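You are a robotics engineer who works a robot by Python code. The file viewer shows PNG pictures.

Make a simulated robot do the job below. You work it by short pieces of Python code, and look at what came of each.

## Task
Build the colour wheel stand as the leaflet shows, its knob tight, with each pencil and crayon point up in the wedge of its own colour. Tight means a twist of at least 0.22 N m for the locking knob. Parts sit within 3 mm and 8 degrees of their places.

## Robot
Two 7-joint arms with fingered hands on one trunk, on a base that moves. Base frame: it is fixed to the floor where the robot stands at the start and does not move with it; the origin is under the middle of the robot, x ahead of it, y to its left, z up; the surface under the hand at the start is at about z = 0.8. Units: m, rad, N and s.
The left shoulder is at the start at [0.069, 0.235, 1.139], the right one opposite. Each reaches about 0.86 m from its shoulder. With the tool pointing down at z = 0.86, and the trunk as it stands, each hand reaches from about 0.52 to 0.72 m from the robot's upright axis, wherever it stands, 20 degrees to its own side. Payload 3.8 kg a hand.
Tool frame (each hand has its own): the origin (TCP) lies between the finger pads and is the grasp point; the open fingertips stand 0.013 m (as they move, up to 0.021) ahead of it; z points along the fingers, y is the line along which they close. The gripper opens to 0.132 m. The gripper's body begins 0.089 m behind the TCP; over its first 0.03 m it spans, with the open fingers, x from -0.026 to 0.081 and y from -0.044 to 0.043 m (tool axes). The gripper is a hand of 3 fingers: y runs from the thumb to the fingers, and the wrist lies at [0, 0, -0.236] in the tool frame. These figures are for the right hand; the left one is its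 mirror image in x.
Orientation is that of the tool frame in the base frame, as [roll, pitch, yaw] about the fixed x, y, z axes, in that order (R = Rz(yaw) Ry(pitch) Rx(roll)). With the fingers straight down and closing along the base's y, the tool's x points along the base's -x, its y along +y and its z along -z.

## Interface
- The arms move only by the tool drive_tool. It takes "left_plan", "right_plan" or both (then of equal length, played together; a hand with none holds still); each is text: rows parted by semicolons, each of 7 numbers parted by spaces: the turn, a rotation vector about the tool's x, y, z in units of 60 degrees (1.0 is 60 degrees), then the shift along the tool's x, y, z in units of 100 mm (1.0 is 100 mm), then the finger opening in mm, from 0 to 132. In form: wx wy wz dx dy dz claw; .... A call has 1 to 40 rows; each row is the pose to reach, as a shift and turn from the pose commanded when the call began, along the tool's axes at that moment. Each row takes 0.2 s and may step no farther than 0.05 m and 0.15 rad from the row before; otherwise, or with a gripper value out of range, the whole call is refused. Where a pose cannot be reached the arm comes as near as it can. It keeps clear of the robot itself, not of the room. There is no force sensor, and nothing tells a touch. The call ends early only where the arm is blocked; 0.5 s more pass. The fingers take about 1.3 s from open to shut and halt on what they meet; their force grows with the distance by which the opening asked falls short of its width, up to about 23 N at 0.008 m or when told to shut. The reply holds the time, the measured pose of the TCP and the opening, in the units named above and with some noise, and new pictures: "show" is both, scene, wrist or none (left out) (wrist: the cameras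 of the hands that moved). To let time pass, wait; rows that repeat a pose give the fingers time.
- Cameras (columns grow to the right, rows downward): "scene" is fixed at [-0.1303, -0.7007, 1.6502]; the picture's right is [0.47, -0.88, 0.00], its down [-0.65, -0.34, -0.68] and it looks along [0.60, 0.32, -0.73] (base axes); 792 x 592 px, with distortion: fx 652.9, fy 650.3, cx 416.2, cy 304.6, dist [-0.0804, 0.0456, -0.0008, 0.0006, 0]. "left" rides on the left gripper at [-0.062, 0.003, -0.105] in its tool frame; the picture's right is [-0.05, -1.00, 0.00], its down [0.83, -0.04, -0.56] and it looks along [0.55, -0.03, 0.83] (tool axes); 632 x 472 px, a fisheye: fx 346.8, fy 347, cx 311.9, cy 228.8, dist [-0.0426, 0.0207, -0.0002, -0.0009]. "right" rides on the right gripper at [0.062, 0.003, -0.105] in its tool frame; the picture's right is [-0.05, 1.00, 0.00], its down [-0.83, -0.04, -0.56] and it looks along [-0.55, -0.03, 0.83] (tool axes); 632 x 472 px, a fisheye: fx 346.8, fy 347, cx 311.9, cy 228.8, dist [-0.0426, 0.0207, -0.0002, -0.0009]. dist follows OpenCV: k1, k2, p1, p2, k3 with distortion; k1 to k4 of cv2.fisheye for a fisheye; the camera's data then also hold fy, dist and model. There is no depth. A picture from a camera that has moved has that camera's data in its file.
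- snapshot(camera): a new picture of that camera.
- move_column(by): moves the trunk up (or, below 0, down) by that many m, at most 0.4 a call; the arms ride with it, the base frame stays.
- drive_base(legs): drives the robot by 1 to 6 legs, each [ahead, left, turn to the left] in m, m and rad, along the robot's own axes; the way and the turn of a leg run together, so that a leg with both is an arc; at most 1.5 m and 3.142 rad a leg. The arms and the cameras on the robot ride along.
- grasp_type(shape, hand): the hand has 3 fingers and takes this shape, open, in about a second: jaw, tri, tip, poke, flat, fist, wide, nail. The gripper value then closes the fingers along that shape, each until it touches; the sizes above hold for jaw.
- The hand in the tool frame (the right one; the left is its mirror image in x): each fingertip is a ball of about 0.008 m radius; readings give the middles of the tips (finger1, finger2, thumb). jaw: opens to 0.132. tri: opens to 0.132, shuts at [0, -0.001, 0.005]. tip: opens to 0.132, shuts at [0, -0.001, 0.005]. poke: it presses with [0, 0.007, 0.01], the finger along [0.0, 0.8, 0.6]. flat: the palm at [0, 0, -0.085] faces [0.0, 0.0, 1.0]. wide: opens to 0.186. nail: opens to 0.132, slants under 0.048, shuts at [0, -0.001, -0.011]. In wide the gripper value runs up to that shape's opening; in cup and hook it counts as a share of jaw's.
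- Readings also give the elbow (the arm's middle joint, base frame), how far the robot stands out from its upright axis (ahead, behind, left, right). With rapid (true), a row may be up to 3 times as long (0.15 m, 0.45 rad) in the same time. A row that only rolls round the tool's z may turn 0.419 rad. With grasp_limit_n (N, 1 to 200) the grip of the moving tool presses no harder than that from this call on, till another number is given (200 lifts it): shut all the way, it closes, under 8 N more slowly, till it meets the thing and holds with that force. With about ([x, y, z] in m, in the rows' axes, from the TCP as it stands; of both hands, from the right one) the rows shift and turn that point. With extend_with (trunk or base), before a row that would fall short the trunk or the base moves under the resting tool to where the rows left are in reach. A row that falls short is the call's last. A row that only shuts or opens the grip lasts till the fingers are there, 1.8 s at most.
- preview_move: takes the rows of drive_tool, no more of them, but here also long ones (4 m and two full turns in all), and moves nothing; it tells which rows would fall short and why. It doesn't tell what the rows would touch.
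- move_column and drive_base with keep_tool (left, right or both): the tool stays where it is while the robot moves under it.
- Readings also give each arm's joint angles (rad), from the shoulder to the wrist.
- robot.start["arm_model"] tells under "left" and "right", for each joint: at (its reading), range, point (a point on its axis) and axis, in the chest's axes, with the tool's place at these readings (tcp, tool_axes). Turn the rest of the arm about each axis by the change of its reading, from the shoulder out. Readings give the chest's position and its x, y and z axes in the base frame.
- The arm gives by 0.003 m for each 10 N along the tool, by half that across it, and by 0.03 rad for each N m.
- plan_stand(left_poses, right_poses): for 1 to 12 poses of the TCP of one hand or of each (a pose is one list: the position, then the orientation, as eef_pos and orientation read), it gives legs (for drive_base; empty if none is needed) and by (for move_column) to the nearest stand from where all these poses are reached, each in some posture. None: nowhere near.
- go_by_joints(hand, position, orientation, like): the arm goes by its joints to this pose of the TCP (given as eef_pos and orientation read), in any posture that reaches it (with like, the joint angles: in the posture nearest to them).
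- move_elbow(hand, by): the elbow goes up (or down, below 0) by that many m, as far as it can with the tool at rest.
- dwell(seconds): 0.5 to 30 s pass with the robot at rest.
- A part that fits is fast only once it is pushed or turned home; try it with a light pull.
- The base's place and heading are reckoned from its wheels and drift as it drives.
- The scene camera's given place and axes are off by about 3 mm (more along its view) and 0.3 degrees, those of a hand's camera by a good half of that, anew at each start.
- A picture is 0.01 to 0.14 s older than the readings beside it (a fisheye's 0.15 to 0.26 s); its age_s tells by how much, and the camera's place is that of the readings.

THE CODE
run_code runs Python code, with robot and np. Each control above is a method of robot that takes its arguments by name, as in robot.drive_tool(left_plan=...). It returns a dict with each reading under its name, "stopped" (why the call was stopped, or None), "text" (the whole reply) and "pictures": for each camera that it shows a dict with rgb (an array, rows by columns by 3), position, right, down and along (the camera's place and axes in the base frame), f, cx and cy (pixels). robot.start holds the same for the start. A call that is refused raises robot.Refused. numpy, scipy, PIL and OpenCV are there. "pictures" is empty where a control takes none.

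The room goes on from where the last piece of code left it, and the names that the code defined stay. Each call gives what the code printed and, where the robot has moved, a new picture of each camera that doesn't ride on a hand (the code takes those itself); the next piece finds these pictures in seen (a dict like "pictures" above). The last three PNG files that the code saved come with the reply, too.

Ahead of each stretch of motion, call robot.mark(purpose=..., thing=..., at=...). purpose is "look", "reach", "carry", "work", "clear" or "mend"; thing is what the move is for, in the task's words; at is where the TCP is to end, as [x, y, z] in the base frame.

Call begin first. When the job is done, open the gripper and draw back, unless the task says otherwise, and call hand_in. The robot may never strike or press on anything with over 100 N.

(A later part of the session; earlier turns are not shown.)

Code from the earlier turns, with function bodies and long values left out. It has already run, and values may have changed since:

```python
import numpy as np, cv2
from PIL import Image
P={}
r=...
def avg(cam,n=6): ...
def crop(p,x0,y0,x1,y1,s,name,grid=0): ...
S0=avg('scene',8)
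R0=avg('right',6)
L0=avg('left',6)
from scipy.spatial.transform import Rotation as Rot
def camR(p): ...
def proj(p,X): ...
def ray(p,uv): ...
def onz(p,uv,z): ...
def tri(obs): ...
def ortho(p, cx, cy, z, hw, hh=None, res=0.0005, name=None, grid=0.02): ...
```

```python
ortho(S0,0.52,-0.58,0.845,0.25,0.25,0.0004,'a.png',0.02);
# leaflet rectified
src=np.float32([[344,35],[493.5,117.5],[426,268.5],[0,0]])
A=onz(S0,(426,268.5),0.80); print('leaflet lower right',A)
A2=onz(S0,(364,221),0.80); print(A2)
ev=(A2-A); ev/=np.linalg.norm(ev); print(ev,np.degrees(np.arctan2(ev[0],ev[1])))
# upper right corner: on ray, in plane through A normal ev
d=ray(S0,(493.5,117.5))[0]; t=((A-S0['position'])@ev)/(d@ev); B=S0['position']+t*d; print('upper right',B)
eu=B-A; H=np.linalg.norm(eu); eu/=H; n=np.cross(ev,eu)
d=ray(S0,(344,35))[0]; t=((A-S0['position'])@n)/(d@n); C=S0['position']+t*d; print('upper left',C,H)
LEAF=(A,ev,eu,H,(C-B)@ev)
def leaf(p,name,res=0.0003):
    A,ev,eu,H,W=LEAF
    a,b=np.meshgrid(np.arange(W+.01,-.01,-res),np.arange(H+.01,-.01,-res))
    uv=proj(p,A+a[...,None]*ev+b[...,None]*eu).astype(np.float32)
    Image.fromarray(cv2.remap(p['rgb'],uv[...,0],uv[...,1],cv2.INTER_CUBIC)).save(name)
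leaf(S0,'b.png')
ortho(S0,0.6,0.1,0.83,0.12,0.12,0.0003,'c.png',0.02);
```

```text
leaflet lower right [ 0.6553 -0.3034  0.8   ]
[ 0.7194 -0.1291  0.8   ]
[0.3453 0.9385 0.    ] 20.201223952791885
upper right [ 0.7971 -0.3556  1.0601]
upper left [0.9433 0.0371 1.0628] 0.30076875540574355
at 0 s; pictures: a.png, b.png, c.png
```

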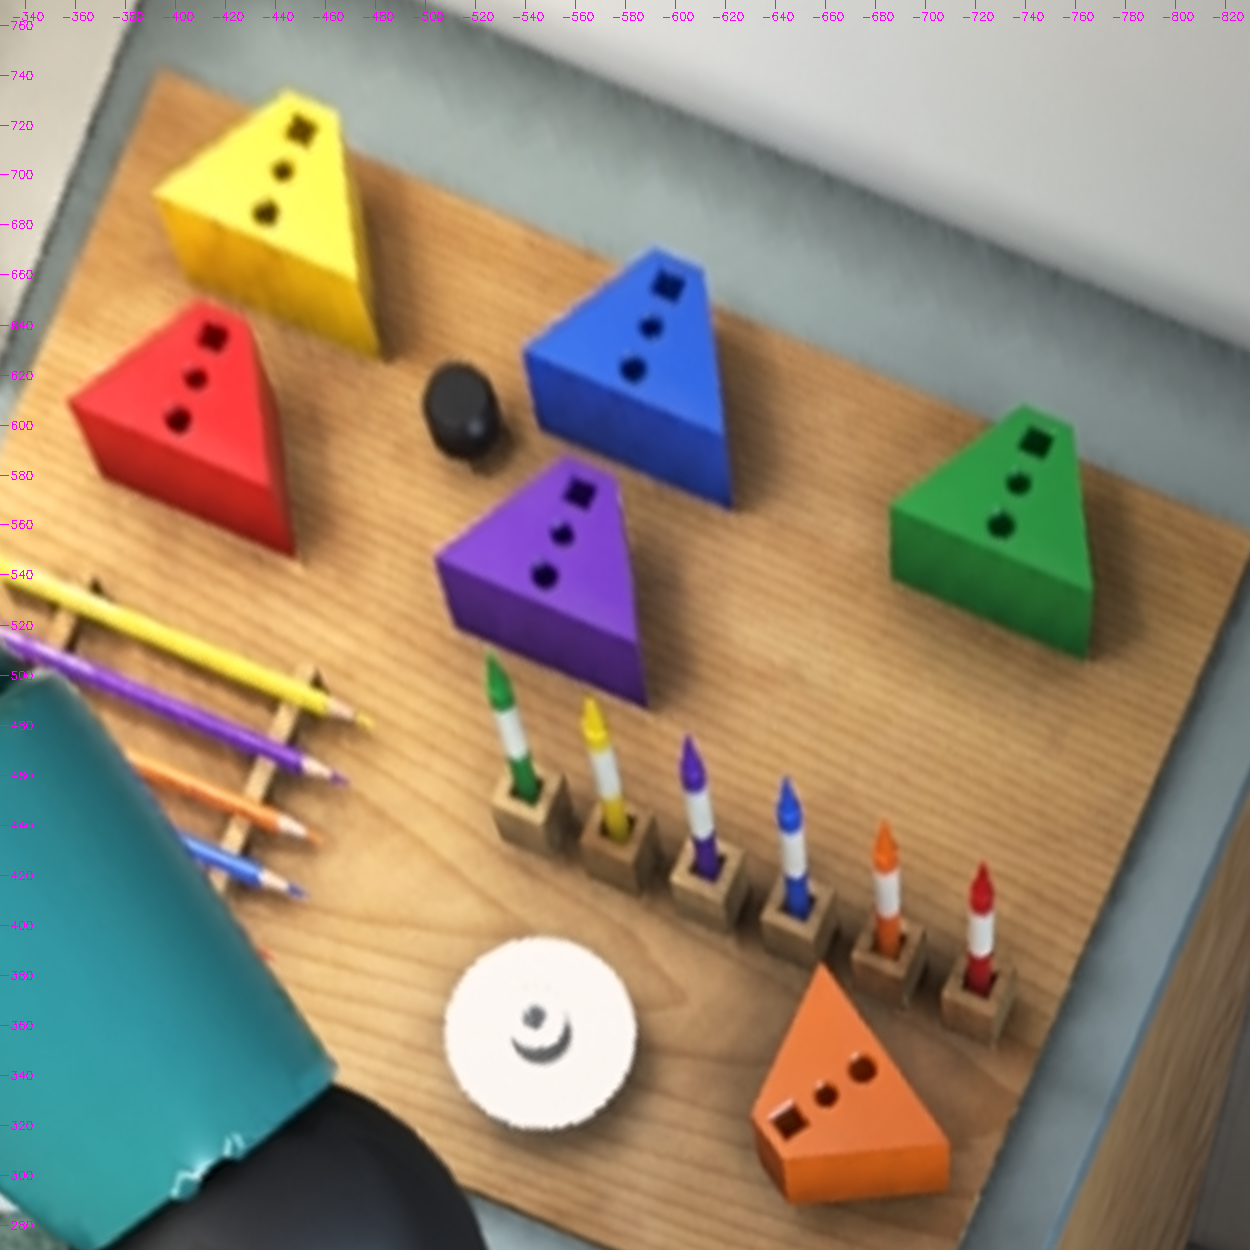

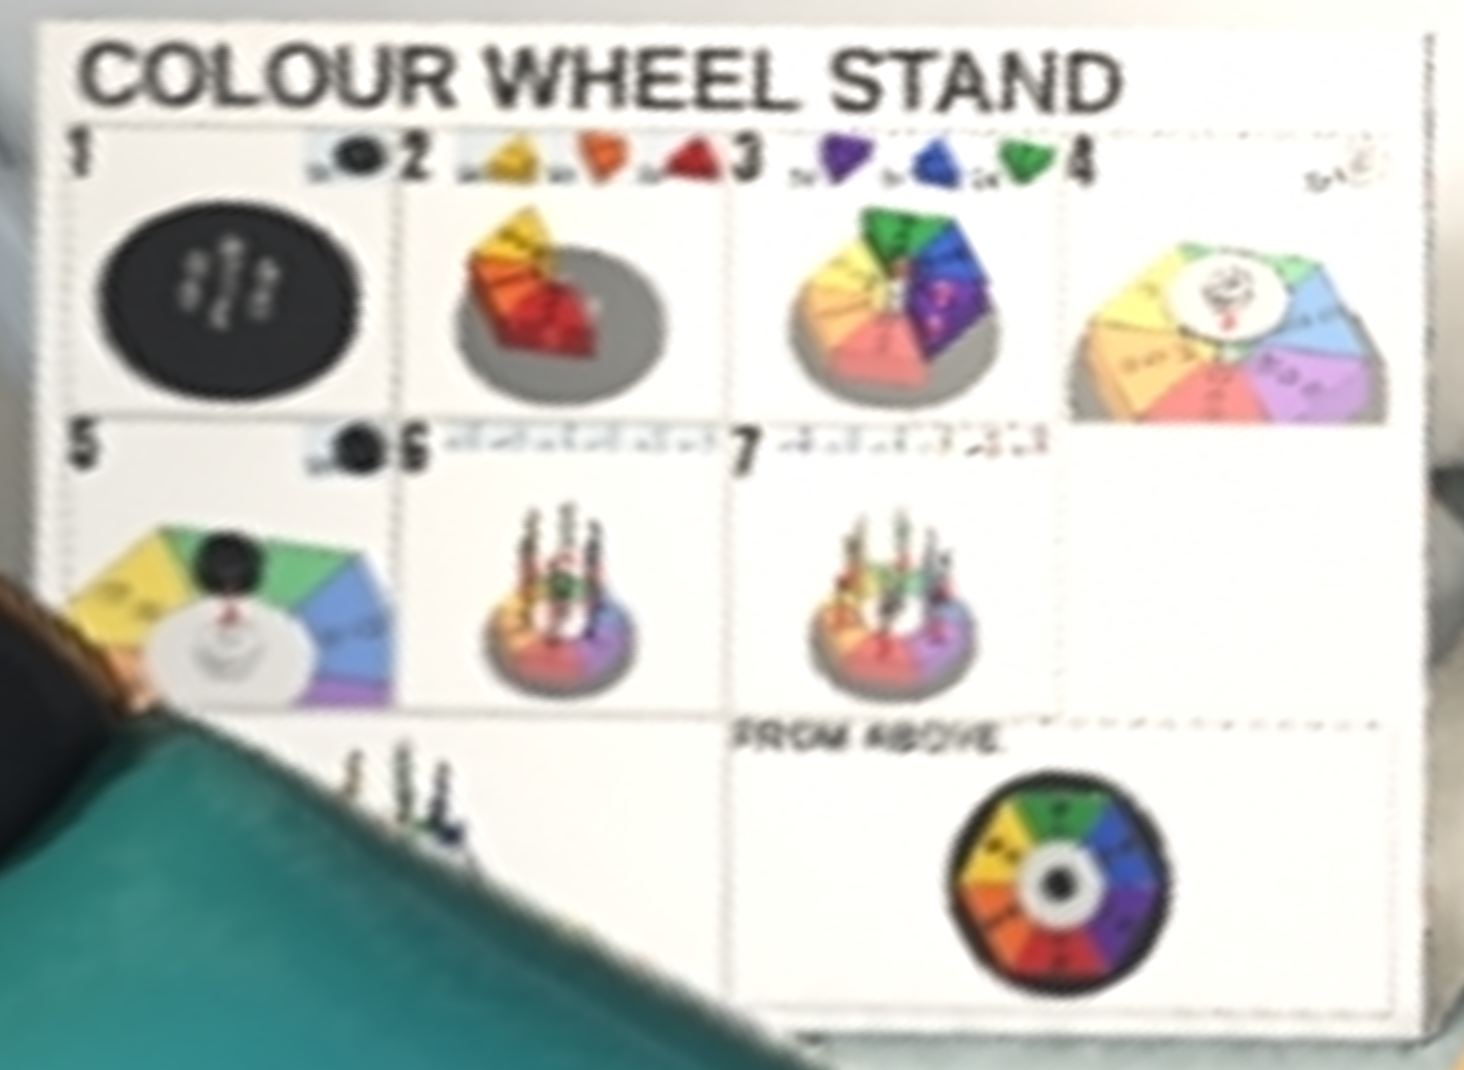

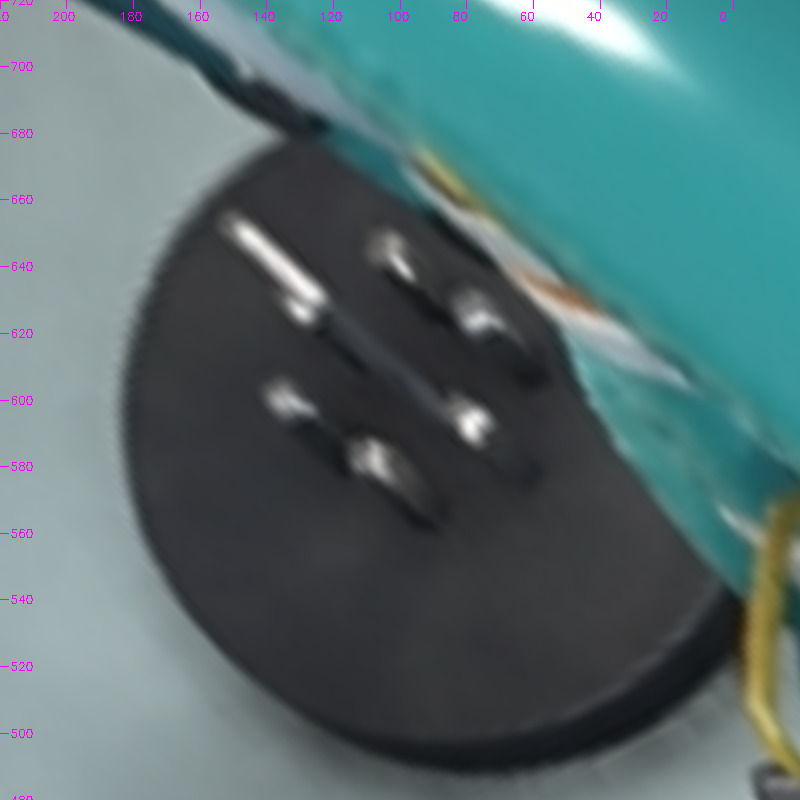

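```python
AM=robot.start['arm_model']
def rod(a,t):
    K=np.array([[0,-a[2],a[1]],[a[2],0,-a[0]],[-a[1],a[0],0]]); return np.eye(3)+np.sin(t)*K+(1-np.cos(t))*K@K
ARM={}
for h in ('left','right'):
    m=AM[h]; ax=np.array(m['axis']); ax/=np.linalg.norm(ax,axis=1,keepdims=True)
    T=np.array(m['tool_axes']).T; U,_,Vt=np.linalg.svd(T)
    ARM[h]=dict(at=np.array(m['at']),ax=ax,pt=np.array(m['point']),tcp=np.array(m['tcp']),R=U@Vt,rng=np.array(m['range']))
def chest_of(r):
    C=np.array(r['chest axes']).T; U,_,Vt=np.linalg.svd(C); return np.array(r['chest position']),U@Vt
CH0=chest_of(robot.start)
def fk(h,q,ch,full=False):
    a=ARM[h]; R=ch[1].copy(); t=ch[0].copy(); pts=[];axs=[]
    for i in range(7):
        pts.append(R@a['pt'][i]+t); axs.append(R@a['ax'][i])
        Ri=rod(a['ax'][i],q[i]-a['at'][i]); t=t+R@(a['pt'][i]-Ri@a['pt'][i]); R=R@Ri
    p=R@a['tcp']+t; Rt=R@a['R']
    return (p,Rt,np.array(pts),np.array(axs)) if full else (p,Rt)
print(fk('right',ARM['right']['at'],CH0), fk('left',ARM['left']['at'],CH0))
def ik(h,p,R,ch,q0,it=60,marg=0.03):
    a=ARM[h]; q=np.array(q0,float); lo=a['rng'][:,0]+marg; hi=a['rng'][:,1]-marg; q=np.clip(q,lo,hi)
    for k in range(it):
        pp,RR,pts,axs=fk(h,q,ch,True)
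        e=np.r_[p-pp,0.25*Rot.from_matrix(R@RR.T).as_rotvec()]
        if np.linalg.norm(e)<2e-4: break
        J=np.r_[np.cross(axs,pp-pts).T,0.25*axs.T]; w=np.ones(7)
        for _ in range(3):
            Jw=J*w; dq=w*(Jw.T@np.linalg.solve(Jw@Jw.T+2e-4*np.eye(6),e))
            bad=((q<=lo+1e-9)&(dq<0))|((q>=hi-1e-9)&(dq>0))
            if not bad.any(): break
            w[bad]=0
        dq*=min(1,0.35/max(np.abs(dq).max(),1e-9)); q=np.clip(q+dq,lo,hi)
    return q,np.linalg.norm(e)
def Rz(d): return Rot.from_euler('z',d,degrees=True).as_matrix()
def Rx(d): return Rot.from_euler('x',d,degrees=True).as_matrix()
def Ry(d): return Rot.from_euler('y',d,degrees=True).as_matrix()
def Rdown(ydir,lean=0,side=0):
    # tool y points to azimuth ydir; lean>0: wrist leans toward +y of the tool
    a=np.radians(ydir); y=np.array([np.cos(a),np.sin(a),0]); z=np.array([0,0,-1.]); R=np.c_[np.cross(y,z),y,z]
    return R@Rx(lean)@Ry(side)
def pose6(p,R): return [float(x) for x in p]+[float(x) for x in Rot.from_matrix(R).as_euler('xyz')]
W={'yellow':(0.700,-0.442,158),'red':(0.620,-0.409,158),'blue':(0.638,-0.589,158),'purple':(0.555,-0.554,158),'green':(0.576,-0.737,158),'orange':(0.332,-0.660,-54.6)}
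DEST={'green':-5,'blue':-65,'purple':-125,'red':175,'orange':115,'yellow':55}
C0=np.array([0.597,0.09])
def ev2(d): return np.array([np.cos(np.radians(d)),np.sin(np.radians(d))])
for lean in (0,15):
  for c,(x,y,a) in W.items():
    p1=pose6([x,y,0.83],Rdown(a,lean)); d=C0+0.049*ev2(DEST[c]); p2=pose6([d[0],d[1],0.84],Rdown(DEST[c],lean))
    for nm,ps in (('pick',[p1]),('both',[p1,p2])):
        try:
            r=robot.plan_stand(right_poses=ps); print(lean,c,nm,r['text'][:200].replace('\n',' | '))
        except Exception as e: print(c,e)
```

```text
(array([ 0.2571, -0.3559,  1.099 ]), array([[-1.    ,  0.001 ,  0.0004],
       [ 0.001 ,  1.    , -0.0009],
       [-0.0004, -0.0009, -1.    ]])) (array([ 0.4319, -0.0787,  1.054 ]), array([[-1.    , -0.0003, -0.0001],
       [-0.0003,  1.    , -0.0001],
       [ 0.0001, -0.0001, -1.    ]]))
0 yellow pick legs: [[0.0, -0.075, 0.0], [0.0, 0.0, 0.524]] | by: -0.1
0 yellow both legs: [[0.075, 0.075, 0.0], [0.0, 0.0, 0.524]] | by: -0.1
0 red pick legs: [[0.075, 0.075, 0.0], [0.0, 0.0, 0.262]] | by: -0.1
0 red both legs: [[0.0, 0.0, 0.524]] | by: -0.1
0 blue pick legs: [[0.0, -0.075, 0.0], [0.0, 0.0, 0.524]] | by: -0.1
0 blue both legs: [[0.0, -0.075, 0.0], [0.0, 0.0, 0.524]] | by: -0.1
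0 purple pick legs: [[0.0, -0.075, 0.0], [0.0, 0.0, 0.262]] | by: -0.1
0 purple both legs: [[0.0, -0.075, 0.0], [0.0, 0.0, 0.524]] | by: -0.1
0 green pick legs: [[-0.15, -0.45, 0.0], [0.0, 0.0, 1.047]] | by: 0.0
0 green both legs: None | by: None
0 orange pick legs: [] | by: -0.1
0 orange both legs: [[0.0, 0.0, 0.524]] | by: -0.1
15 yellow pick legs: [[0.0, -0.075, 0.0], [0.0, 0.0, 0.524]] | by: -0.1
15 yellow both legs: [[0.075, 0.075, 0.0], [0.0, 0.0, 0.524]] | by: -0.1
15 red pick legs: [[0.0, 0.0, 0.262]] | by: 0.0
15 red both legs: [[0.0, 0.0, 0.524]] | by: -0.1
15 blue pick legs: [[0.0, -0.075, 0.0], [0.0, 0.0, 0.524]] | by: -0.1
15 blue both legs: [[0.0, -0.075, 0.0], [0.0, 0.0, 0.524]] | by: -0.1
15 purple pick legs: [[0.0, -0.075, 0.0]] | by: -0.1
15 purple both legs: [[0.0, 0.0, 0.262]] | by: 0.0
15 green pick legs: [[-0.075, -0.225, 0.0], [0.0, 0.0, 0.524]] | by: -0.1
15 green both legs: None | by: None
15 orange pick legs: [[0.0, -0.075, 0.0]] | by: -0.1
15 orange both legs: [[0.0, -0.075, 0.0], [0.0, 0.0, 0.524]] | by: -0.1
at 0 s; pictures: scene
```

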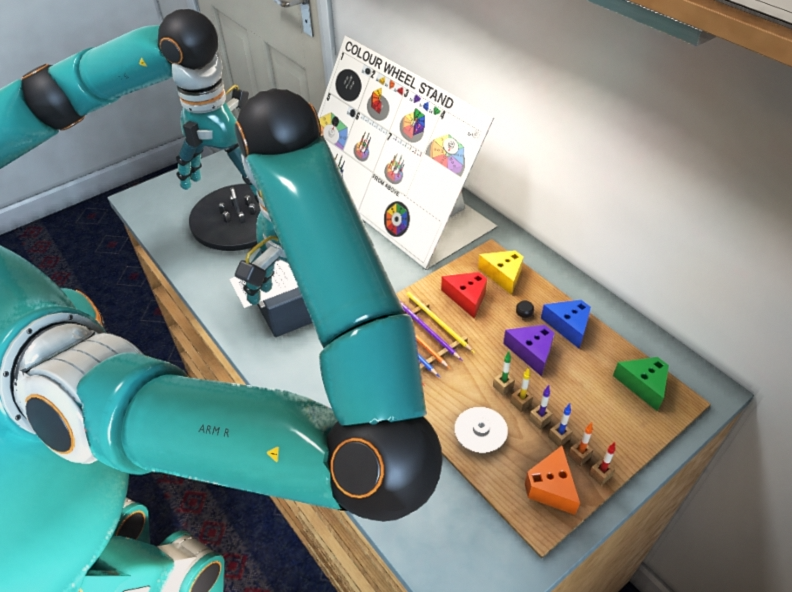

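```python
ortho(L0,0.0,0.0,0.1,0.9,0.7,0.002,'a.png',0.1);
crop(S0,0,380,420,592,3,'b.png',20)
crop(R0,330,0,632,120,4,'c.png',20)
print(onz(L0,[(0,59),(245,148),(480,252)],0.8))
print(onz(S0,[(108,198),(184,301),(252,386),(408,591),(751,396),(176,157)],0.8))
def rows_txt(rows): return '; '.join(' '.join('%.5f'%v for v in r) for r in rows)
def relrow(p0,R0_,p,R,g):
    return list(Rot.from_matrix(R0_.T@R).as_rotvec()/np.radians(60))+list(R0_.T@(np.array(p)-p0)*10)+[g]
p0=np.array(robot.start['right_eef_pos']); Rr0=Rot.from_euler('xyz',robot.start['right_orientation']).as_matrix()
for tgt in ([0.62,-0.409,0.84],[0.70,-0.442,0.84],[0.576,-0.737,0.84]):
    r=robot.preview_move(right_plan=rows_txt([relrow(p0,Rr0,tgt,Rdown(158,15),80)])); print(r['text'], [k for k in r])
```

```text
[[ 0.5071  0.3492  0.8   ]
 [ 0.3567 -0.0085  0.8   ]
 [ 0.2257 -0.3325  0.8   ]]
[[ 0.5304  0.3976  0.8   ]
 [ 0.3761  0.043   0.8   ]
 [ 0.2841 -0.1825  0.8   ]
 [ 0.119  -0.5561  0.8   ]
 [ 0.6395 -0.8967  0.8   ]
 [ 0.7145  0.3715  0.8   ]]
right hand would fall short: row 1 (row 1: joint 1, 2 at its end (1 is at the shoulder); short by 0.023 m and 0.052 rad; another posture of the arm reaches the last pose; with extend_with the robot looks for a place from which the rows are in reach)
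right fingertips at the last pose, as now bent (base frame): [[0.55, -0.394, 0.816], [0.559, -0.371, 0.816], [0.688, -0.436, 0.856]] ['stopped', 'text', 'right hand would fall short', 'right fingertips at the last pose, as now bent (base frame)', 'pictures']
right hand would fall short: row 1 (row 1: joint 1, 2 at its end (1 is at the shoulder); short by 0.107 m and 0.262 rad; another posture of the arm reaches the last pose; with extend_with the robot looks for a place from which the rows are in reach)
right fingertips at the last pose, as now bent (base frame): [[0.63, -0.426, 0.816], [0.639, -0.404, 0.816], [0.768, -0.469, 0.856]] ['stopped', 'text', 'right hand would fall short', 'right fingertips at the last pose, as now bent (base frame)', 'pictures']
right hand would fall short: row 1 (row 1: joint 1, 2 at its end (1 is at the shoulder); short by 0.09 m and 0.192 rad; no clear posture reaches the last pose from here; it does with the base 0.071 m ahead and -0.071 to the left; it does with the tool turned by [-0.192, -0.489, 0.0] rad about the base axes; with extend_with the robot looks for a place from which the rows are in reach)
right fingertips at the last pose, as now bent (base frame): [[0.506, -0.721, 0.816], [0.515, -0.699, 0.816], [0.644, -0.764, 0.855]] ['stopped', 'text', 'right hand would fall short', 'right fingertips at the last pose, as now bent (base frame)', 'pictures']
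at 0 s; pictures: scene, a.png, b.png, c.png
```

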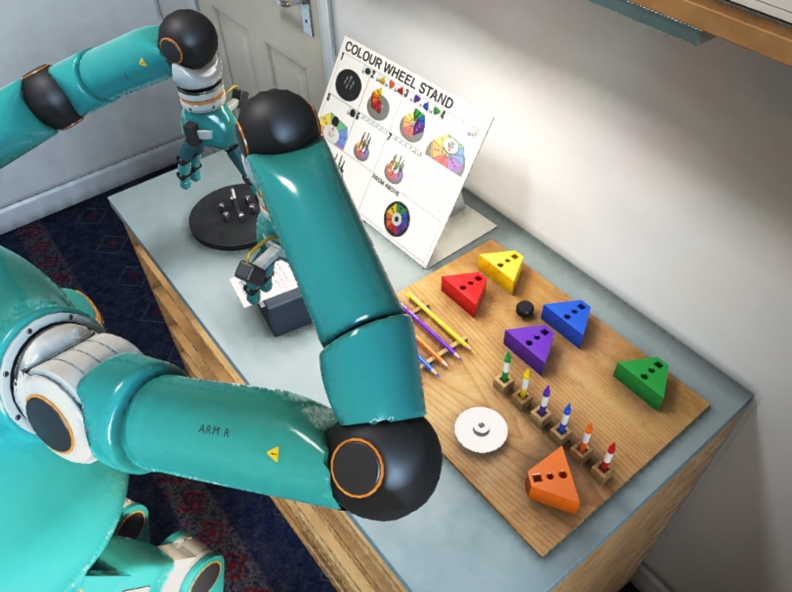

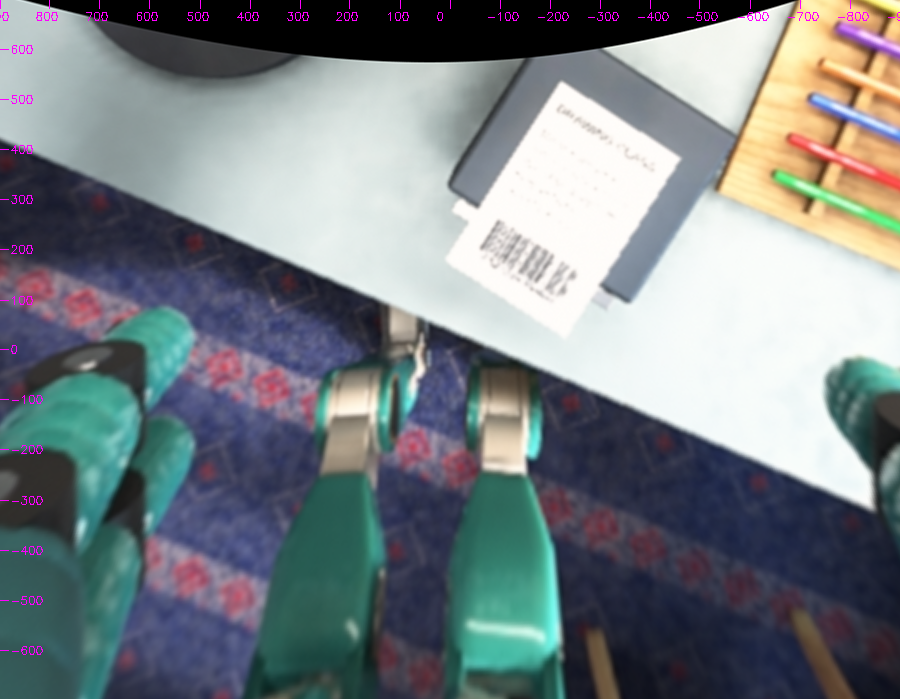

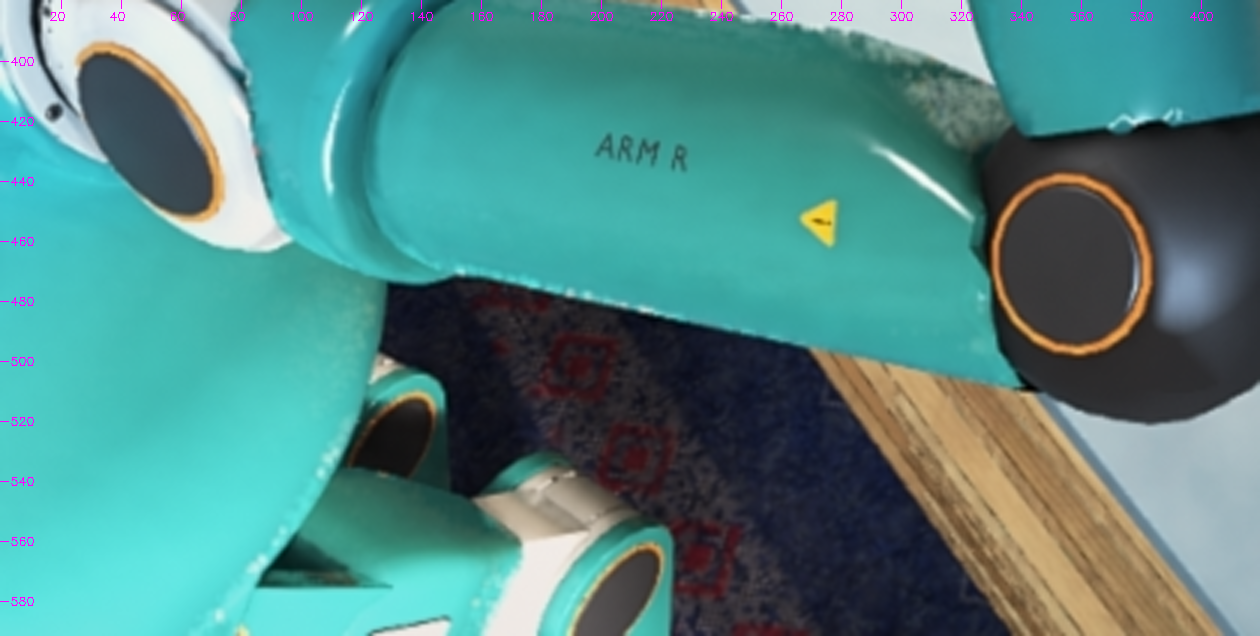

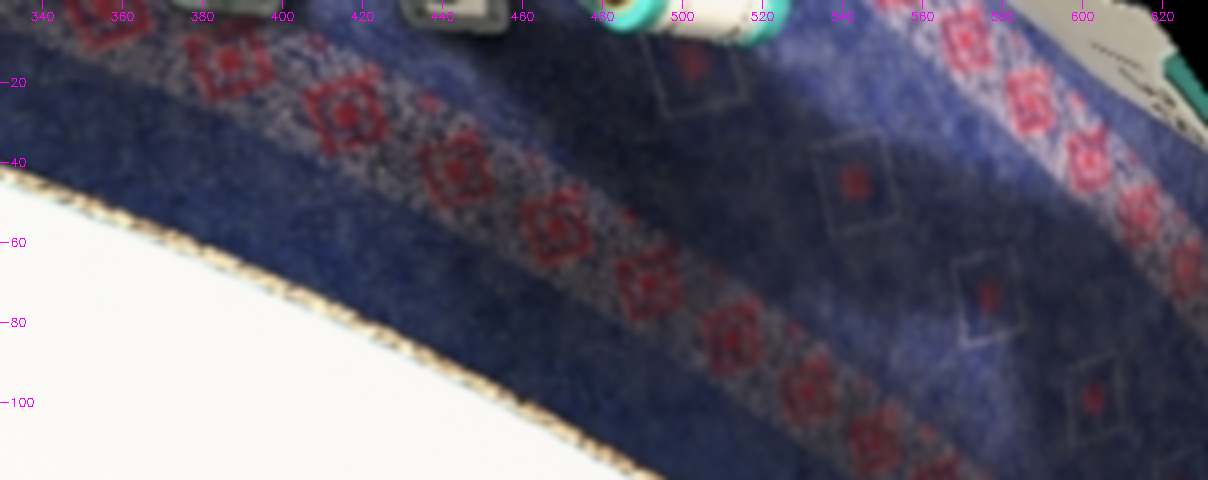

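```python
print('knee R',tri([(S0,(186,538)),(L0,(312,190))]),'knee L',tri([(S0,(126,503)),(L0,(230,188))]))
print('left knee front',tri([(R0,(505,10)),(L0,(230,181))]),'foot',onz(R0,[(445,8),(385,3)],0.03))
print('printer',tri([(S0,(268.5,308.5)),(L0,(391,155))]),tri([(R0,(421,232)),(L0,(467,69))]),tri([(S0,(275,336.5)),(R0,(465,174))]))
print('paper',tri([(S0,(244,307.5)),(L0,(352,171))]),tri([(S0,(229,279)),(L0,(281,122))]))
TA=-22.5; U=np.r_[ev2(TA),0]; V=np.r_[ev2(TA+90),0]
def chest_at(x,y,hd,dz=0):
    R=Rz(hd); return (np.array([x,y,dz])+R@np.array([0.023,0,1.1267]),R@Ry(20.2))
rng=np.random.default_rng(0)
def sols(h,p,R,ch,n=12,marg=0.05):
    out=[]
    for i in range(n):
        q0=np.array([rng.uniform(0.5,2.2),rng.uniform(0.1,1.2),rng.uniform(-1.5,1.5),rng.uniform(.5,1.6),rng.uniform(-2.5,2.5),rng.uniform(-1.8,1.8),rng.uniform(-2.8,2.8)])
        q,e=ik(h,np.array(p,float),R,ch,q0,marg=marg)
        if e<5e-4: out.append(q)
    return out
ch=chest_at(0.0,-0.2,10)
for c,(x,y,a) in W.items():
    d=C0+0.049*ev2(DEST[c])
    for nm,p,R in (('pick',[x,y,0.83],Rdown(a,15)),('put',[d[0],d[1],0.84],Rdown(DEST[c],15))):
        s=sols('right',p,R,ch); print(c,nm,len(s))
        for q in s[:4]: print('    ',q.round(2),fk('right',q,ch,True)[2][3].round(2))
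```

```text
knee R (array([ 0.1143, -0.0861,  0.4454]), [array([ 6.9, -0.1]), array([-4.3,  3.3])]) knee L (array([0.1088, 0.101 , 0.4186]), [array([-1.6, -0.3]), array([ 1.1, -0.8])])
left knee front (array([0.1213, 0.1064, 0.4161]), [array([-1.3,  0.7]), array([-1.2,  1.2])]) foot [[ 0.1112  0.0971  0.03  ]
 [ 0.111  -0.113   0.03  ]]
printer (array([ 0.3853, -0.1535,  0.8717]), [array([-0.7,  0.1]), array([ 0.9, -0.7])]) (array([ 0.4656, -0.2242,  0.8296]), [array([-4. ,  4.8]), array([-6.8,  4.3])]) (array([ 0.383 , -0.1563,  0.805 ]), [array([-0.1,  0. ]), array([-0.1,  0.1])])
paper (array([ 0.3672, -0.1188,  0.874 ]), [array([-0.2,  0. ]), array([ 0.3, -0.3])]) (array([ 0.4091, -0.0536,  0.8722]), [array([0., 0.]), array([-0.,  0.])])
yellow pick 9
     [1.25 0.19 0.6  1.22 2.8  1.8  0.2 ] [ 0.37 -0.38  0.94]
     [ 1.25  0.2   0.58  1.22 -0.32 -1.81 -2.93] [ 0.37 -0.39  0.94]
     [ 1.87  1.1  -1.85  1.23 -1.48  1.02  1.11] [ 0.4  -0.55  1.17]
     [ 1.18  0.79 -0.35  1.21 -2.43  1.68  0.85] [ 0.38 -0.54  0.99]
yellow put 0
red pick 11
     [ 1.39 -0.27  1.07  1.65 -0.88 -1.73  2.95] [ 0.32 -0.25  0.95]
     [ 1.83 -0.33  1.73  1.66  1.92  1.36 -0.4 ] [ 0.33 -0.2   1.06]
     [ 1.19  1.07 -0.75  1.65 -2.1   1.59  1.28] [ 0.36 -0.6   1.04]
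     [ 0.98  0.69 -0.19  1.63 -2.55  1.93  0.97] [ 0.34 -0.54  0.93]
red put 0
blue pick 10
     [ 1.15  1.43 -0.9   1.46 -1.81  1.25  0.92] [ 0.31 -0.68  1.11]
     [ 1.15  0.27  0.9   1.46 -0.4  -1.88  2.95] [ 0.36 -0.43  0.92]
     [ 1.48  0.11  1.39  1.47 -0.88 -1.64  2.62] [ 0.39 -0.35  0.99]
     [ 1.5   1.5  -1.42  1.47  1.5  -1.06 -2.19] [ 0.32 -0.67  1.15]
blue put 0
purple pick 11
     [ 1.2  -0.04  1.11  1.88  2.45  1.93 -0.49] [ 0.33 -0.33  0.91]
     [ 0.6   1.06  0.    1.85  0.9  -1.77 -2.22] [ 0.25 -0.67  0.97]
     [ 1.48  1.66 -1.45  1.89 -1.78  1.06  1.25] [ 0.28 -0.69  1.18]
     [ 1.92  1.64 -1.98  1.88  1.41 -0.93 -1.86] [ 0.29 -0.68  1.21]
purple put 10
     [ 1.6  -0.35  0.32  0.71 -0.19 -1.57  2.88] [ 0.31 -0.19  1.02]
     [ 1.67 -0.   -0.7   0.71 -2.32  1.45  0.1 ] [ 0.37 -0.25  1.05]
     [ 2.26 -0.02 -2.5   0.71 -0.27  0.83 -0.09] [ 0.35 -0.21  1.18]
     [ 2.01  0.13 -1.71  0.72  1.86 -1.05 -2.95] [ 0.39 -0.25  1.13]
green pick 12
     [ 1.51  1.76 -1.67  1.41  1.77 -0.85 -2.6 ] [ 0.25 -0.71  1.19]
     [ 0.5   1.16  0.24  1.38  0.96 -1.59 -2.74] [ 0.23 -0.7   1.  ]
     [ 1.65  0.44  1.84  1.41 -1.11 -1.44  2.17] [ 0.42 -0.43  1.06]
     [ 0.83  1.71 -0.83  1.4  -1.51  1.    0.57] [ 0.24 -0.72  1.15]
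green put 0
orange pick 10
     [ 2.86  1.36  2.49  1.9  -0.08  0.59 -2.95] [ 0.27 -0.63  1.33]
     [-0.17  2.44 -0.66  1.92 -0.12  0.66 -2.85] [ 0.24 -0.63  1.32]
     [ 1.61  2.17 -1.91  1.96  2.02 -1.06  1.  ] [ 0.12 -0.73  1.23]
     [ 1.5   0.34  1.82  1.96 -1.43 -1.95 -0.91] [ 0.41 -0.42  1.01]
orange put 0
at 0 s; pictures: none, as the robot has not moved
```

```python
import time
def Rside(az,tilt=0):
    # tool z horizontal toward azimuth az, x up, tilted down by tilt
    z=np.r_[ev2(az),0]; x=np.array([0,0,1.]); R=np.c_[x,np.cross(z,x),z]; return R@Ry(-tilt)
def Rcr(xaz,lean):
    # tool x toward azimuth xaz, wrist leaning toward +x
    return Rdown(xaz-90)@Ry(-lean)
print(Rside(0,20),Rcr(0,20))
KEY={}
for c,(x,y,a) in W.items():
    d=C0+0.049*ev2(DEST[c]); KEY['w'+c]=([x,y,0.83],Rdown(a,15)); KEY['W'+c]=([d[0],d[1],0.86],Rdown(DEST[c],15))
    d=C0+0.068*ev2(DEST[c]); KEY['C'+c]=([d[0],d[1],0.90],Rcr(DEST[c],18))
KEY['knob']=([0.627,-0.508,0.82],Rdown(158)); KEY['cap']=([0.371,-0.541,0.83],Rdown(158))
KEY['pg']=([0.41,-0.36,0.82],Rdown(158)); KEY['py']=([0.53,-0.40,0.82],Rdown(158))
KEY['cr']=([0.387,-0.721,0.88],Rcr(158,18))
KEY['K']=([C0[0],C0[1],0.89],Rdown(158))
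seeds=[np.array(s) for s in ([1.6,1.2,-1.6,1.2,1.5,-1.1,0.],[1.6,0.3,-1.6,0.8,1.5,-1.1,0.])]
def best(p,R,ch):
    b=None
    for s in seeds:
        for j7 in (-1.7,1.7):
            s=s.copy(); s[6]=j7
            q,e=ik('right',np.array(p,float),R,ch,s,it=40,marg=0.1)
            if e<5e-4: return q
    return None
t0=time.time()
for hd in (-5,10,25):
  for u in (0.08,0.12):
    for v in (0.0,0.05,0.1,0.15):
        xy=u*U+v*V; ch=chest_at(xy[0],xy[1],hd); bad=[]; j4=[]
        for k,(p,R) in KEY.items():
            q=best(p,R,ch)
            if q is None: bad.append(k)
            else: j4.append((round(q[3],2),k))
        print(hd,u,v,bad,sorted(j4)[:2])
print(time.time()-t0)
```

```text
[[ 0.342   0.      0.9397]
 [ 0.     -1.      0.    ]
 [ 0.9397  0.     -0.342 ]] [[ 0.9397  0.     -0.342 ]
 [ 0.     -1.     -0.    ]
 [-0.342   0.     -0.9397]]
-5 0.08 0.0 ['Wyellow', 'Cyellow', 'Wgreen', 'Cgreen', 'Worange', 'Corange'] [(np.float64(0.73), 'wgreen'), (np.float64(0.78), 'K')]
-5 0.08 0.05 ['Wyellow', 'Cyellow', 'Wgreen', 'Cgreen'] [(np.float64(0.29), 'wgreen'), (np.float64(0.81), 'Corange')]
-5 0.08 0.1 ['Cyellow', 'wblue', 'wgreen', 'Cgreen'] [(np.float64(0.46), 'Wyellow'), (np.float64(0.65), 'Wgreen')]
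-5 0.08 0.15 ['wgreen', 'knob'] [(np.float64(0.61), 'worange'), (np.float64(0.71), 'Cyellow')]
-5 0.12 0.0 ['Wyellow', 'Cyellow', 'wgreen', 'Wgreen', 'Cgreen', 'Worange', 'Corange'] [(np.float64(0.96), 'K'), (np.float64(1.09), 'Wblue')]
-5 0.12 0.05 ['Wyellow', 'Cyellow', 'Cgreen'] [(np.float64(0.39), 'Wgreen'), (np.float64(0.86), 'wgreen')]
-5 0.12 0.1 ['Cyellow'] [(np.float64(0.51), 'wgreen'), (np.float64(0.68), 'Cgreen')]
-5 0.12 0.15 ['wblue', 'wgreen'] [(np.float64(0.9), 'worange'), (np.float64(0.93), 'Cyellow')]
10 0.08 0.0 ['Wyellow', 'Cyellow', 'Cgreen', 'pg'] [(np.float64(0.32), 'Wgreen'), (np.float64(0.87), 'Corange')]
10 0.08 0.05 ['Cyellow'] [(np.float64(0.66), 'Cgreen'), (np.float64(0.7), 'wgreen')]
10 0.08 0.1 ['wblue', 'wgreen', 'worange'] [(np.float64(0.9), 'Cyellow'), (np.float64(1.04), 'Cgreen')]
10 0.08 0.15 ['wgreen', 'worange', 'knob'] [(np.float64(0.85), 'cr'), (np.float64(1.0), 'wblue')]
10 0.12 0.0 ['Wyellow', 'Cyellow', 'pg'] [(np.float64(0.33), 'Cgreen'), (np.float64(0.74), 'Wgreen')]
10 0.12 0.05 ['pg'] [(np.float64(0.58), 'Cyellow'), (np.float64(0.91), 'Wyellow')]
10 0.12 0.1 ['wblue', 'pg'] [(np.float64(0.71), 'wgreen'), (np.float64(1.06), 'Cyellow')]
10 0.12 0.15 ['Cpurple', 'wgreen', 'worange'] [(np.float64(1.03), 'cr'), (np.float64(1.18), 'wblue')]
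25 0.08 0.0 ['wgreen', 'cap', 'pg'] [(np.float64(0.59), 'Cyellow'), (np.float64(0.92), 'Wyellow')]
25 0.08 0.05 ['wblue', 'wgreen', 'worange', 'cap', 'pg'] [(np.float64(1.06), 'Cyellow'), (np.float64(1.22), 'Cgreen')]
25 0.08 0.1 ['Cpurple', 'wgreen', 'worange', 'knob', 'cap', 'pg'] [(np.float64(1.11), 'cr'), (np.float64(1.22), 'wblue')]
25 0.08 0.15 ['Wred', 'Cred', 'wblue', 'Wpurple', 'Cpurple', 'wgreen', 'worange', 'cap', 'pg'] [(np.float64(0.73), 'cr'), (np.float64(1.19), 'knob')]
25 0.12 0.0 ['cap', 'pg'] [(np.float64(0.79), 'Cyellow'), (np.float64(1.05), 'Wyellow')]
25 0.12 0.05 ['wgreen', 'worange', 'cap', 'pg'] [(np.float64(1.18), 'Cyellow'), (np.float64(1.36), 'Wyellow')]
25 0.12 0.1 ['Wpurple', 'Cpurple', 'wgreen', 'worange', 'cap', 'pg'] [(np.float64(1.23), 'cr'), (np.float64(1.42), 'wblue')]
25 0.12 0.15 ['Wred', 'Cred', 'Wpurple', 'Cpurple', 'wgreen', 'worange', 'cap'] [(np.float64(0.91), 'cr'), (np.float64(1.23), 'wblue')]
23.499160289764404
at 0 s; pictures: none, as the robot has not moved
```

```python
def wrapa(a): return (a+np.pi)%(2*np.pi)-np.pi
def allik(h,p,R,ch,j3s=np.arange(-2.4,2.41,0.2),marg=0.08):
    a=ARM[h]; out=[]; lo=a['rng'][:,0]+marg; hi=a['rng'][:,1]-marg
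    w=np.array(p)+R@(a['R'].T@(a['pt'][5]-a['tcp']))
    for j3 in j3s:
        q=np.array([1.5,0.5,j3,1.2,0,1.,0]); ok=False
        for it in range(25):
            _,_,pts,axs=fk(h,q,ch,True); e=w-pts[5]
            if np.linalg.norm(e)<2e-4: ok=True;break
            J=np.cross(axs[[0,1,3]],pts[5]-pts[[0,1,3]]).T
            d=np.linalg.solve(J.T@J+1e-5*np.eye(3),J.T@e); d*=min(1,.4/abs(d).max()); q[[0,1,3]]+=d; q[3]=max(q[3],0.05)
        if not ok or (q[:4]<lo[:4]).any() or (q[:4]>hi[:4]).any(): continue
        q[4:]=0; _,R0w,pts,axs=fk(h,q,ch,True)
        s=np.sign(axs[4]@axs[6]); B=np.c_[np.cross(axs[5],axs[4]),axs[5],axs[4]]; Uu,_,Vt=np.linalg.svd(B); B=Uu@Vt
        e=Rot.from_matrix(B.T@R@R0w.T@B).as_euler('ZYZ')
        for t in ((e[0],e[1],e[2]),(e[0]+np.pi,-e[1],e[2]+np.pi)):
            qq=q.copy(); qq[4:]=wrapa(np.array([t[0],t[1],s*t[2]]))
            if (qq>=lo).all() and (qq<=hi).all(): out.append(qq)
    return out
import warnings; warnings.filterwarnings('ignore')
ch=chest_at(0.1,0.03,10)
s=allik('right',*KEY['pg'],ch); print(len(s)); 
for q in s[:3]: print(q,fk('right',q,ch)[0],Rot.from_matrix(fk('right',q,ch)[1].T@KEY['pg'][1]).magnitude())
t0=time.time()
for hd in (5,12,19,26):
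  for u in (0.08,):
    for v in (0.0,0.025,0.05,0.075):
        xy=u*U+v*V; ch=chest_at(xy[0],xy[1],hd); bad=[]; j4=[]
        for k,(p,R) in KEY.items():
            s=allik('right',p,R,ch,j3s=np.arange(-2.2,-0.5,0.4))
            if not s: bad.append(k)
            else: j4.append((round(float(s[0][3]),2),k))
        print(hd,u,v,bad,sorted(j4)[:4])
print(time.time()-t0)
```

```text
26
[ 2.2683  2.3635 -2.4     2.4013 -1.8147  1.2248  1.0516] [ 0.4101 -0.3599  0.8201] 9.750888085821226e-05
[ 2.2683  2.3635 -2.4     2.4013  1.3269 -1.2248 -2.09  ] [ 0.41 -0.36  0.82] 0.0001701026105155803
[ 1.9836  2.268  -2.2     2.4138 -1.7697  1.0758  1.09  ] [ 0.4101 -0.3599  0.8201] 0.00010100151744016091
5 0.08 0.0 ['Wyellow', 'Cyellow', 'Wgreen', 'Cgreen'] [(0.66, 'Corange'), (0.79, 'Worange'), (0.92, 'wgreen'), (1.11, 'K')]
5 0.08 0.025 ['Wyellow', 'Cyellow', 'Cgreen'] [(0.24, 'Wgreen'), (0.8, 'wgreen'), (0.91, 'Corange'), (1.01, 'Worange')]
5 0.08 0.05 ['Cyellow', 'Cgreen'] [(0.36, 'Wyellow'), (0.64, 'wgreen'), (0.69, 'Wgreen'), (1.11, 'Corange')]
5 0.08 0.075 ['Cyellow'] [(0.35, 'wgreen'), (0.63, 'Cgreen'), (0.74, 'Wyellow'), (0.9, 'Wgreen')]
12 0.08 0.0 ['Wyellow', 'Cyellow', 'Cgreen', 'pg'] [(0.54, 'Wgreen'), (0.94, 'Corange'), (0.97, 'wgreen'), (1.03, 'Worange')]
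12 0.08 0.025 ['Cyellow', 'pg'] [(0.48, 'Cgreen'), (0.52, 'Wyellow'), (0.81, 'Wgreen'), (0.86, 'wgreen')]
12 0.08 0.05 ['pg'] [(0.39, 'Cyellow'), (0.7, 'wgreen'), (0.76, 'Cgreen'), (0.82, 'Wyellow')]
12 0.08 0.075 [] [(0.47, 'wgreen'), (0.76, 'Cyellow'), (0.95, 'Cgreen'), (1.02, 'Wyellow')]
19 0.08 0.0 ['Cyellow', 'pg'] [(0.63, 'Wyellow'), (0.65, 'Cgreen'), (0.9, 'Wgreen'), (1.0, 'wgreen')]
19 0.08 0.025 ['pg'] [(0.55, 'Cyellow'), (0.87, 'Cgreen'), (0.87, 'wgreen'), (0.89, 'Wyellow')]
19 0.08 0.05 ['pg'] [(0.72, 'wgreen'), (0.83, 'Cyellow'), (1.04, 'Cgreen'), (1.07, 'Wyellow')]
19 0.08 0.075 ['pg'] [(0.48, 'wgreen'), (1.03, 'Cyellow'), (1.11, 'worange'), (1.17, 'Cgreen')]
26 0.08 0.0 ['pg'] [(0.66, 'Cyellow'), (0.95, 'Wyellow'), (0.96, 'Cgreen'), (0.98, 'wgreen')]
26 0.08 0.025 ['pg'] [(0.85, 'wgreen'), (0.9, 'Cyellow'), (1.11, 'Cgreen'), (1.13, 'Wyellow')]
26 0.08 0.05 ['pg'] [(0.68, 'wgreen'), (1.09, 'Cyellow'), (1.19, 'worange'), (1.24, 'Cgreen')]
26 0.08 0.075 ['pg'] [(0.39, 'wgreen'), (1.05, 'worange'), (1.24, 'Cyellow'), (1.25, 'cr')]
10.74517011642456
at 0 s; pictures: none, as the robot has not moved
```

```python
ch=chest_at(0.092,0.025,10)
for k,(p,R) in KEY.items():
    s=allik('right',p,R,ch,j3s=[-1.3],marg=0.0)
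    print(k.ljust(8),*[q.round(2) for q in s])
def RsideL(az,tilt=0): return Rside(az,tilt)@Rz(180)
for az in (100,115,130,145):
    p=np.r_[C0+0.19*ev2(az),0.93]; s=allik('left',p,RsideL(az+180,5),ch,j3s=np.arange(-1.6,0.9,0.4))
    print(az,p)
    for q in s: print('   ',q.round(2),fk('left',q,ch,True)[2][3].round(2))
```

```text
wyellow  [ 1.31  1.64 -1.3   1.46 -1.57  1.    0.77] [ 1.31  1.64 -1.3   1.46  1.57 -1.   -2.38]
Wyellow  [ 1.86  0.26 -1.3   0.79  1.55 -1.77  0.14]
Cyellow  [ 2.    0.01 -1.3   0.25 -1.6   1.86 -1.71] [ 2.    0.01 -1.3   0.25  1.54 -1.86  1.43]
wred     [ 1.23  1.83 -1.3   1.87 -1.69  0.93  1.04] [ 1.23  1.83 -1.3   1.87  1.45 -0.93 -2.1 ]
Wred     [ 1.73  0.63 -1.3   1.88 -1.93  1.62  1.87] [ 1.73  0.63 -1.3   1.88  1.21 -1.62 -1.27]
Cred     [ 1.83  0.64 -1.3   1.97 -1.88  1.67 -2.74] [ 1.83  0.64 -1.3   1.97  1.26 -1.67  0.4 ]
wblue    [ 1.08  1.81 -1.3   1.26 -1.19  0.85  0.25] [ 1.08  1.81 -1.3   1.26  1.95 -0.85 -2.89]
Wblue    [ 1.7   0.89 -1.3   1.56 -1.42  1.29 -0.83] [ 1.7   0.89 -1.3   1.56  1.73 -1.29  2.32]
Cblue    [ 1.75  0.97 -1.3   1.56 -1.29  1.31  0.67] [ 1.75  0.97 -1.3   1.56  1.85 -1.31 -2.47]
wpurple  [ 0.9   2.06 -1.3   1.7  -1.24  0.62  0.44] [ 0.9   2.06 -1.3   1.7   1.9  -0.62 -2.7 ]
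Wpurple  [ 1.67  0.94 -1.3   1.98 -1.81  1.27  0.65] [ 1.67  0.94 -1.3   1.98  1.33 -1.27 -2.49]
Cpurple  [ 1.74  1.06 -1.3   2.11 -1.76  1.24  2.26] [ 1.74  1.06 -1.3   2.11  1.38 -1.24 -0.88]
wgreen   [ 0.87  1.67 -1.3   0.58 -0.68  1.01 -0.45] [ 0.87  1.67 -1.3   0.58  2.46 -1.01  2.69]
Wgreen   [ 1.8   0.51 -1.3   0.95 -1.38  1.62 -2.06] [ 1.8   0.51 -1.3   0.95  1.76 -1.62  1.08]
Cgreen   [ 1.88  0.44 -1.3   0.71 -1.32  1.74 -0.63] [ 1.88  0.44 -1.3   0.71  1.83 -1.74  2.51]
worange  [ 0.18  2.07 -1.3   1.23 -0.14  1.08  2.97]
Worange  [ 1.82  0.36 -1.3   1.34 -1.78  1.76  2.66] [ 1.82  0.36 -1.3   1.34  1.36 -1.76 -0.48]
Corange  [ 1.91  0.3  -1.3   1.28 -1.73  1.84 -2.04] [ 1.91  0.3  -1.3   1.28  1.41 -1.84  1.1 ]
knob     [ 1.21  1.7  -1.3   1.27 -1.25  1.17  0.39] [ 1.21  1.7  -1.3   1.27  1.89 -1.17 -2.75]
cap      [ 0.39  2.37 -1.3   1.99 -0.52  0.44 -0.22] [ 0.39  2.37 -1.3   1.99  2.62 -0.44  2.92]
pg       [ 0.97  2.18 -1.3   2.42 -1.63  0.78  1.16] [ 0.97  2.18 -1.3   2.42  1.51 -0.78 -1.98]
py       [ 1.16  1.93 -1.3   1.96 -1.42  1.    0.88] [ 1.16  1.93 -1.3   1.96  1.72 -1.   -2.26]
cr       [-0.17  2.27 -1.3   1.42  0.84  0.76  0.1 ]
K        [ 1.83  0.67 -1.3   1.53 -1.57  1.54  1.81] [ 1.83  0.67 -1.3   1.53  1.57 -1.54 -1.33]
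100 [0.564  0.2771 0.93  ]
    [ 1.46  1.3  -1.6   1.45  0.26  1.13  2.55] [0.27 0.55 1.11]
    [ 1.21  1.27 -1.2   1.45  0.02  1.11  2.73] [0.25 0.56 1.07]
    [ 0.81  0.98 -0.4   1.43  2.52 -1.25  0.04] [0.22 0.53 0.96]
    [ 0.75  0.7  -0.    1.42 -1.02  1.48 -2.88] [0.23 0.47 0.9 ]
    [ 0.75  0.7  -0.    1.42  2.12 -1.48  0.26] [0.23 0.47 0.9 ]
    [ 0.81  0.37  0.4   1.43 -1.4   1.81 -2.76] [0.26 0.39 0.86]
    [ 0.81  0.37  0.4   1.43  1.74 -1.81  0.39] [0.26 0.39 0.86]
115 [0.5167 0.2622 0.93  ]
    [ 1.35  1.53 -1.6   1.92  0.55  0.75  2.21] [0.21 0.58 1.14]
    [ 1.35  1.53 -1.6   1.92 -2.59 -0.75 -0.93] [0.21 0.58 1.14]
    [ 1.04  1.51 -1.2   1.91  0.34  0.69  2.4 ] [0.19 0.59 1.1 ]
    [ 0.74  1.42 -0.8   1.9   0.04  0.66  2.67] [0.16 0.59 1.06]
    [ 0.51  1.22 -0.4   1.89  2.7  -0.72 -0.07] [0.14 0.57 1.  ]
    [ 0.41  0.81 -0.    1.88 -1.01  1.01 -2.78] [0.12 0.5  0.89]
    [ 0.41  0.81 -0.    1.88  2.13 -1.01  0.36] [0.12 0.5  0.89]
    [ 0.51  0.31  0.4   1.89 -1.44  1.54 -2.59] [0.17 0.38 0.82]
    [ 0.51  0.31  0.4   1.89  1.7  -1.54  0.56] [0.17 0.38 0.82]
130 [0.4749 0.2355 0.93  ]
    [ 1.22  1.62 -1.6   2.3   1.25  0.57  1.43] [0.17 0.59 1.14]
    [ 1.22  1.62 -1.6   2.3  -1.9  -0.57 -1.71] [0.17 0.59 1.14]
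    [ 0.88  1.61 -1.2   2.29  1.16  0.46  1.51] [0.15 0.59 1.12]
    [ 0.88  1.61 -1.2   2.29 -1.98 -0.46 -1.63] [0.15 0.59 1.12]
    [ 0.55  1.53 -0.8   2.28  0.95  0.34  1.7 ] [0.12 0.59 1.08]
    [ 0.55  1.53 -0.8   2.28 -2.19 -0.34 -1.44] [0.12 0.59 1.08]
    [ 0.27  1.33 -0.4   2.27 -0.01  0.21  2.6 ] [0.08 0.58 1.02]
    [ 0.13  0.81 -0.    2.26 -1.32  0.62 -2.53] [0.04 0.5  0.89]
    [ 0.13  0.81 -0.    2.26  1.82 -0.62  0.61] [0.04 0.5  0.89]
    [ 0.27  0.11  0.4   2.27 -1.67  1.39 -2.47] [0.09 0.31 0.8 ]
    [ 0.27  0.11  0.4   2.27  1.47 -1.39  0.67] [0.09 0.31 0.8 ]
    [ 0.55 -0.3   0.8   2.28 -1.87  1.9  -2.57] [0.18 0.19 0.81]
    [ 0.55 -0.3   0.8   2.28  1.27 -1.9   0.57] [0.18 0.19 0.81]
145 [0.4414 0.199  0.93  ]
at 0 s; pictures: none, as the robot has not moved
```

```python
ch=chest_at(0.092,0.025,10)
for k in ('Wyellow','worange'):
  for q in allik('right',*KEY[k],ch,j3s=np.arange(-2.5,0,0.3),marg=-0.3):
    if q[5]>0: print(k,q.round(2),fk('right',q,ch,True)[2][3].round(2))
robot.mark(purpose='reach',thing='yellow wedge',at=[0.70,-0.44,0.83])
r=robot.drive_base(legs=[[0.092,0.02,0.181]]); print(r['text']); LAST=r
```

```text
Wyellow [ 2.28  0.1  -2.5   0.78 -0.35  1.35  3.  ] [ 0.46 -0.01  1.2 ]
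Wyellow [ 2.2   0.19 -2.2   0.79 -0.68  1.41  3.12] [ 0.48 -0.03  1.19]
Wyellow [ 2.09  0.25 -1.9   0.79 -1.    1.51 -3.07] [ 0.49 -0.05  1.17]
Wyellow [ 1.98  0.27 -1.6   0.79 -1.29  1.63 -3.02] [ 0.5  -0.07  1.14]
Wyellow [ 1.86  0.26 -1.3   0.79 -1.59  1.77 -3.  ] [ 0.5  -0.07  1.11]
Wyellow [ 1.76  0.2  -1.    0.79 -1.9   1.9  -3.03] [ 0.49 -0.07  1.08]
Wyellow [ 1.67  0.12 -0.7   0.78 -2.23  2.02 -3.1 ] [ 0.48 -0.06  1.05]
Wyellow [ 1.61  0.02 -0.4   0.78 -2.59  2.1   3.07] [ 0.47 -0.04  1.03]
Wyellow [ 1.58 -0.1  -0.1   0.78 -2.97  2.15  2.93] [ 0.45 -0.02  1.02]
worange [ 1.4   2.11 -2.2   1.21 -0.57  1.15 -3.11] [ 0.23 -0.5   1.23]
worange [ 0.97  2.07 -1.9   1.23 -0.4   1.11  3.09] [ 0.25 -0.5   1.23]
worange [ 0.57  2.06 -1.6   1.23 -0.27  1.09  3.03] [ 0.26 -0.5   1.24]
worange [ 0.18  2.07 -1.3   1.23 -0.14  1.08  2.97] [ 0.28 -0.49  1.24]
worange [-0.24  2.1  -1.    1.21  0.02  1.07  2.88] [ 0.29 -0.48  1.24]
worange [-0.83  2.21 -0.7   1.19  0.39  1.11  2.69] [ 0.33 -0.47  1.23]
clock: 4.4
left_eef_pos: [0.5088, 0.0012, 1.0542]
left_orientation: [-3.141, 0.0, -3.003]
left_grip_width: 0.1318
left_shape: jaw
left_fingertips: [[-0.0118, 0.0745, 0.0047], [0.0119, 0.074, 0.0047], [0.0004, -0.075, 0.0035]]
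left_joint angles: [1.969, 0.36, -0.86, 1.452, -1.576, 2.004, -0.051]
left_elbow: [0.4292, 0.2646, 1.1661]
right_eef_pos: [0.3745, -0.2968, 1.1002]
right_orientation: [3.141, 0.0, -3.005]
right_grip_width: 0.1322
right_shape: jaw
right_fingertips: [[0.012, 0.0742, 0.0039], [-0.0121, 0.0739, 0.0048], [-0.0003, -0.0746, 0.0041]]
right_joint angles: [0.028, 1.751, 1.079, 2.238, -0.925, 2.009, 2.52]
right_elbow: [0.2299, -0.5157, 1.1944]
trunk travel left (down, up): [-0.424, 0.058]
robot x, y, heading: [0.0721, 0.0192, 0.137]
stands out: [0.519, 0.28, 0.305, 0.625]
chest position: [0.0936, 0.0239, 1.1278]
chest axes: [[0.9295, 0.1296, -0.3452], [-0.1381, 0.9904, 0.0], [0.3419, 0.0477, 0.9385]]
stopped in leg 1: the robot was blocked (the scanner: something stands in the base's way); the commanded pose is now the measured one
at 4 s; pictures: scene
```

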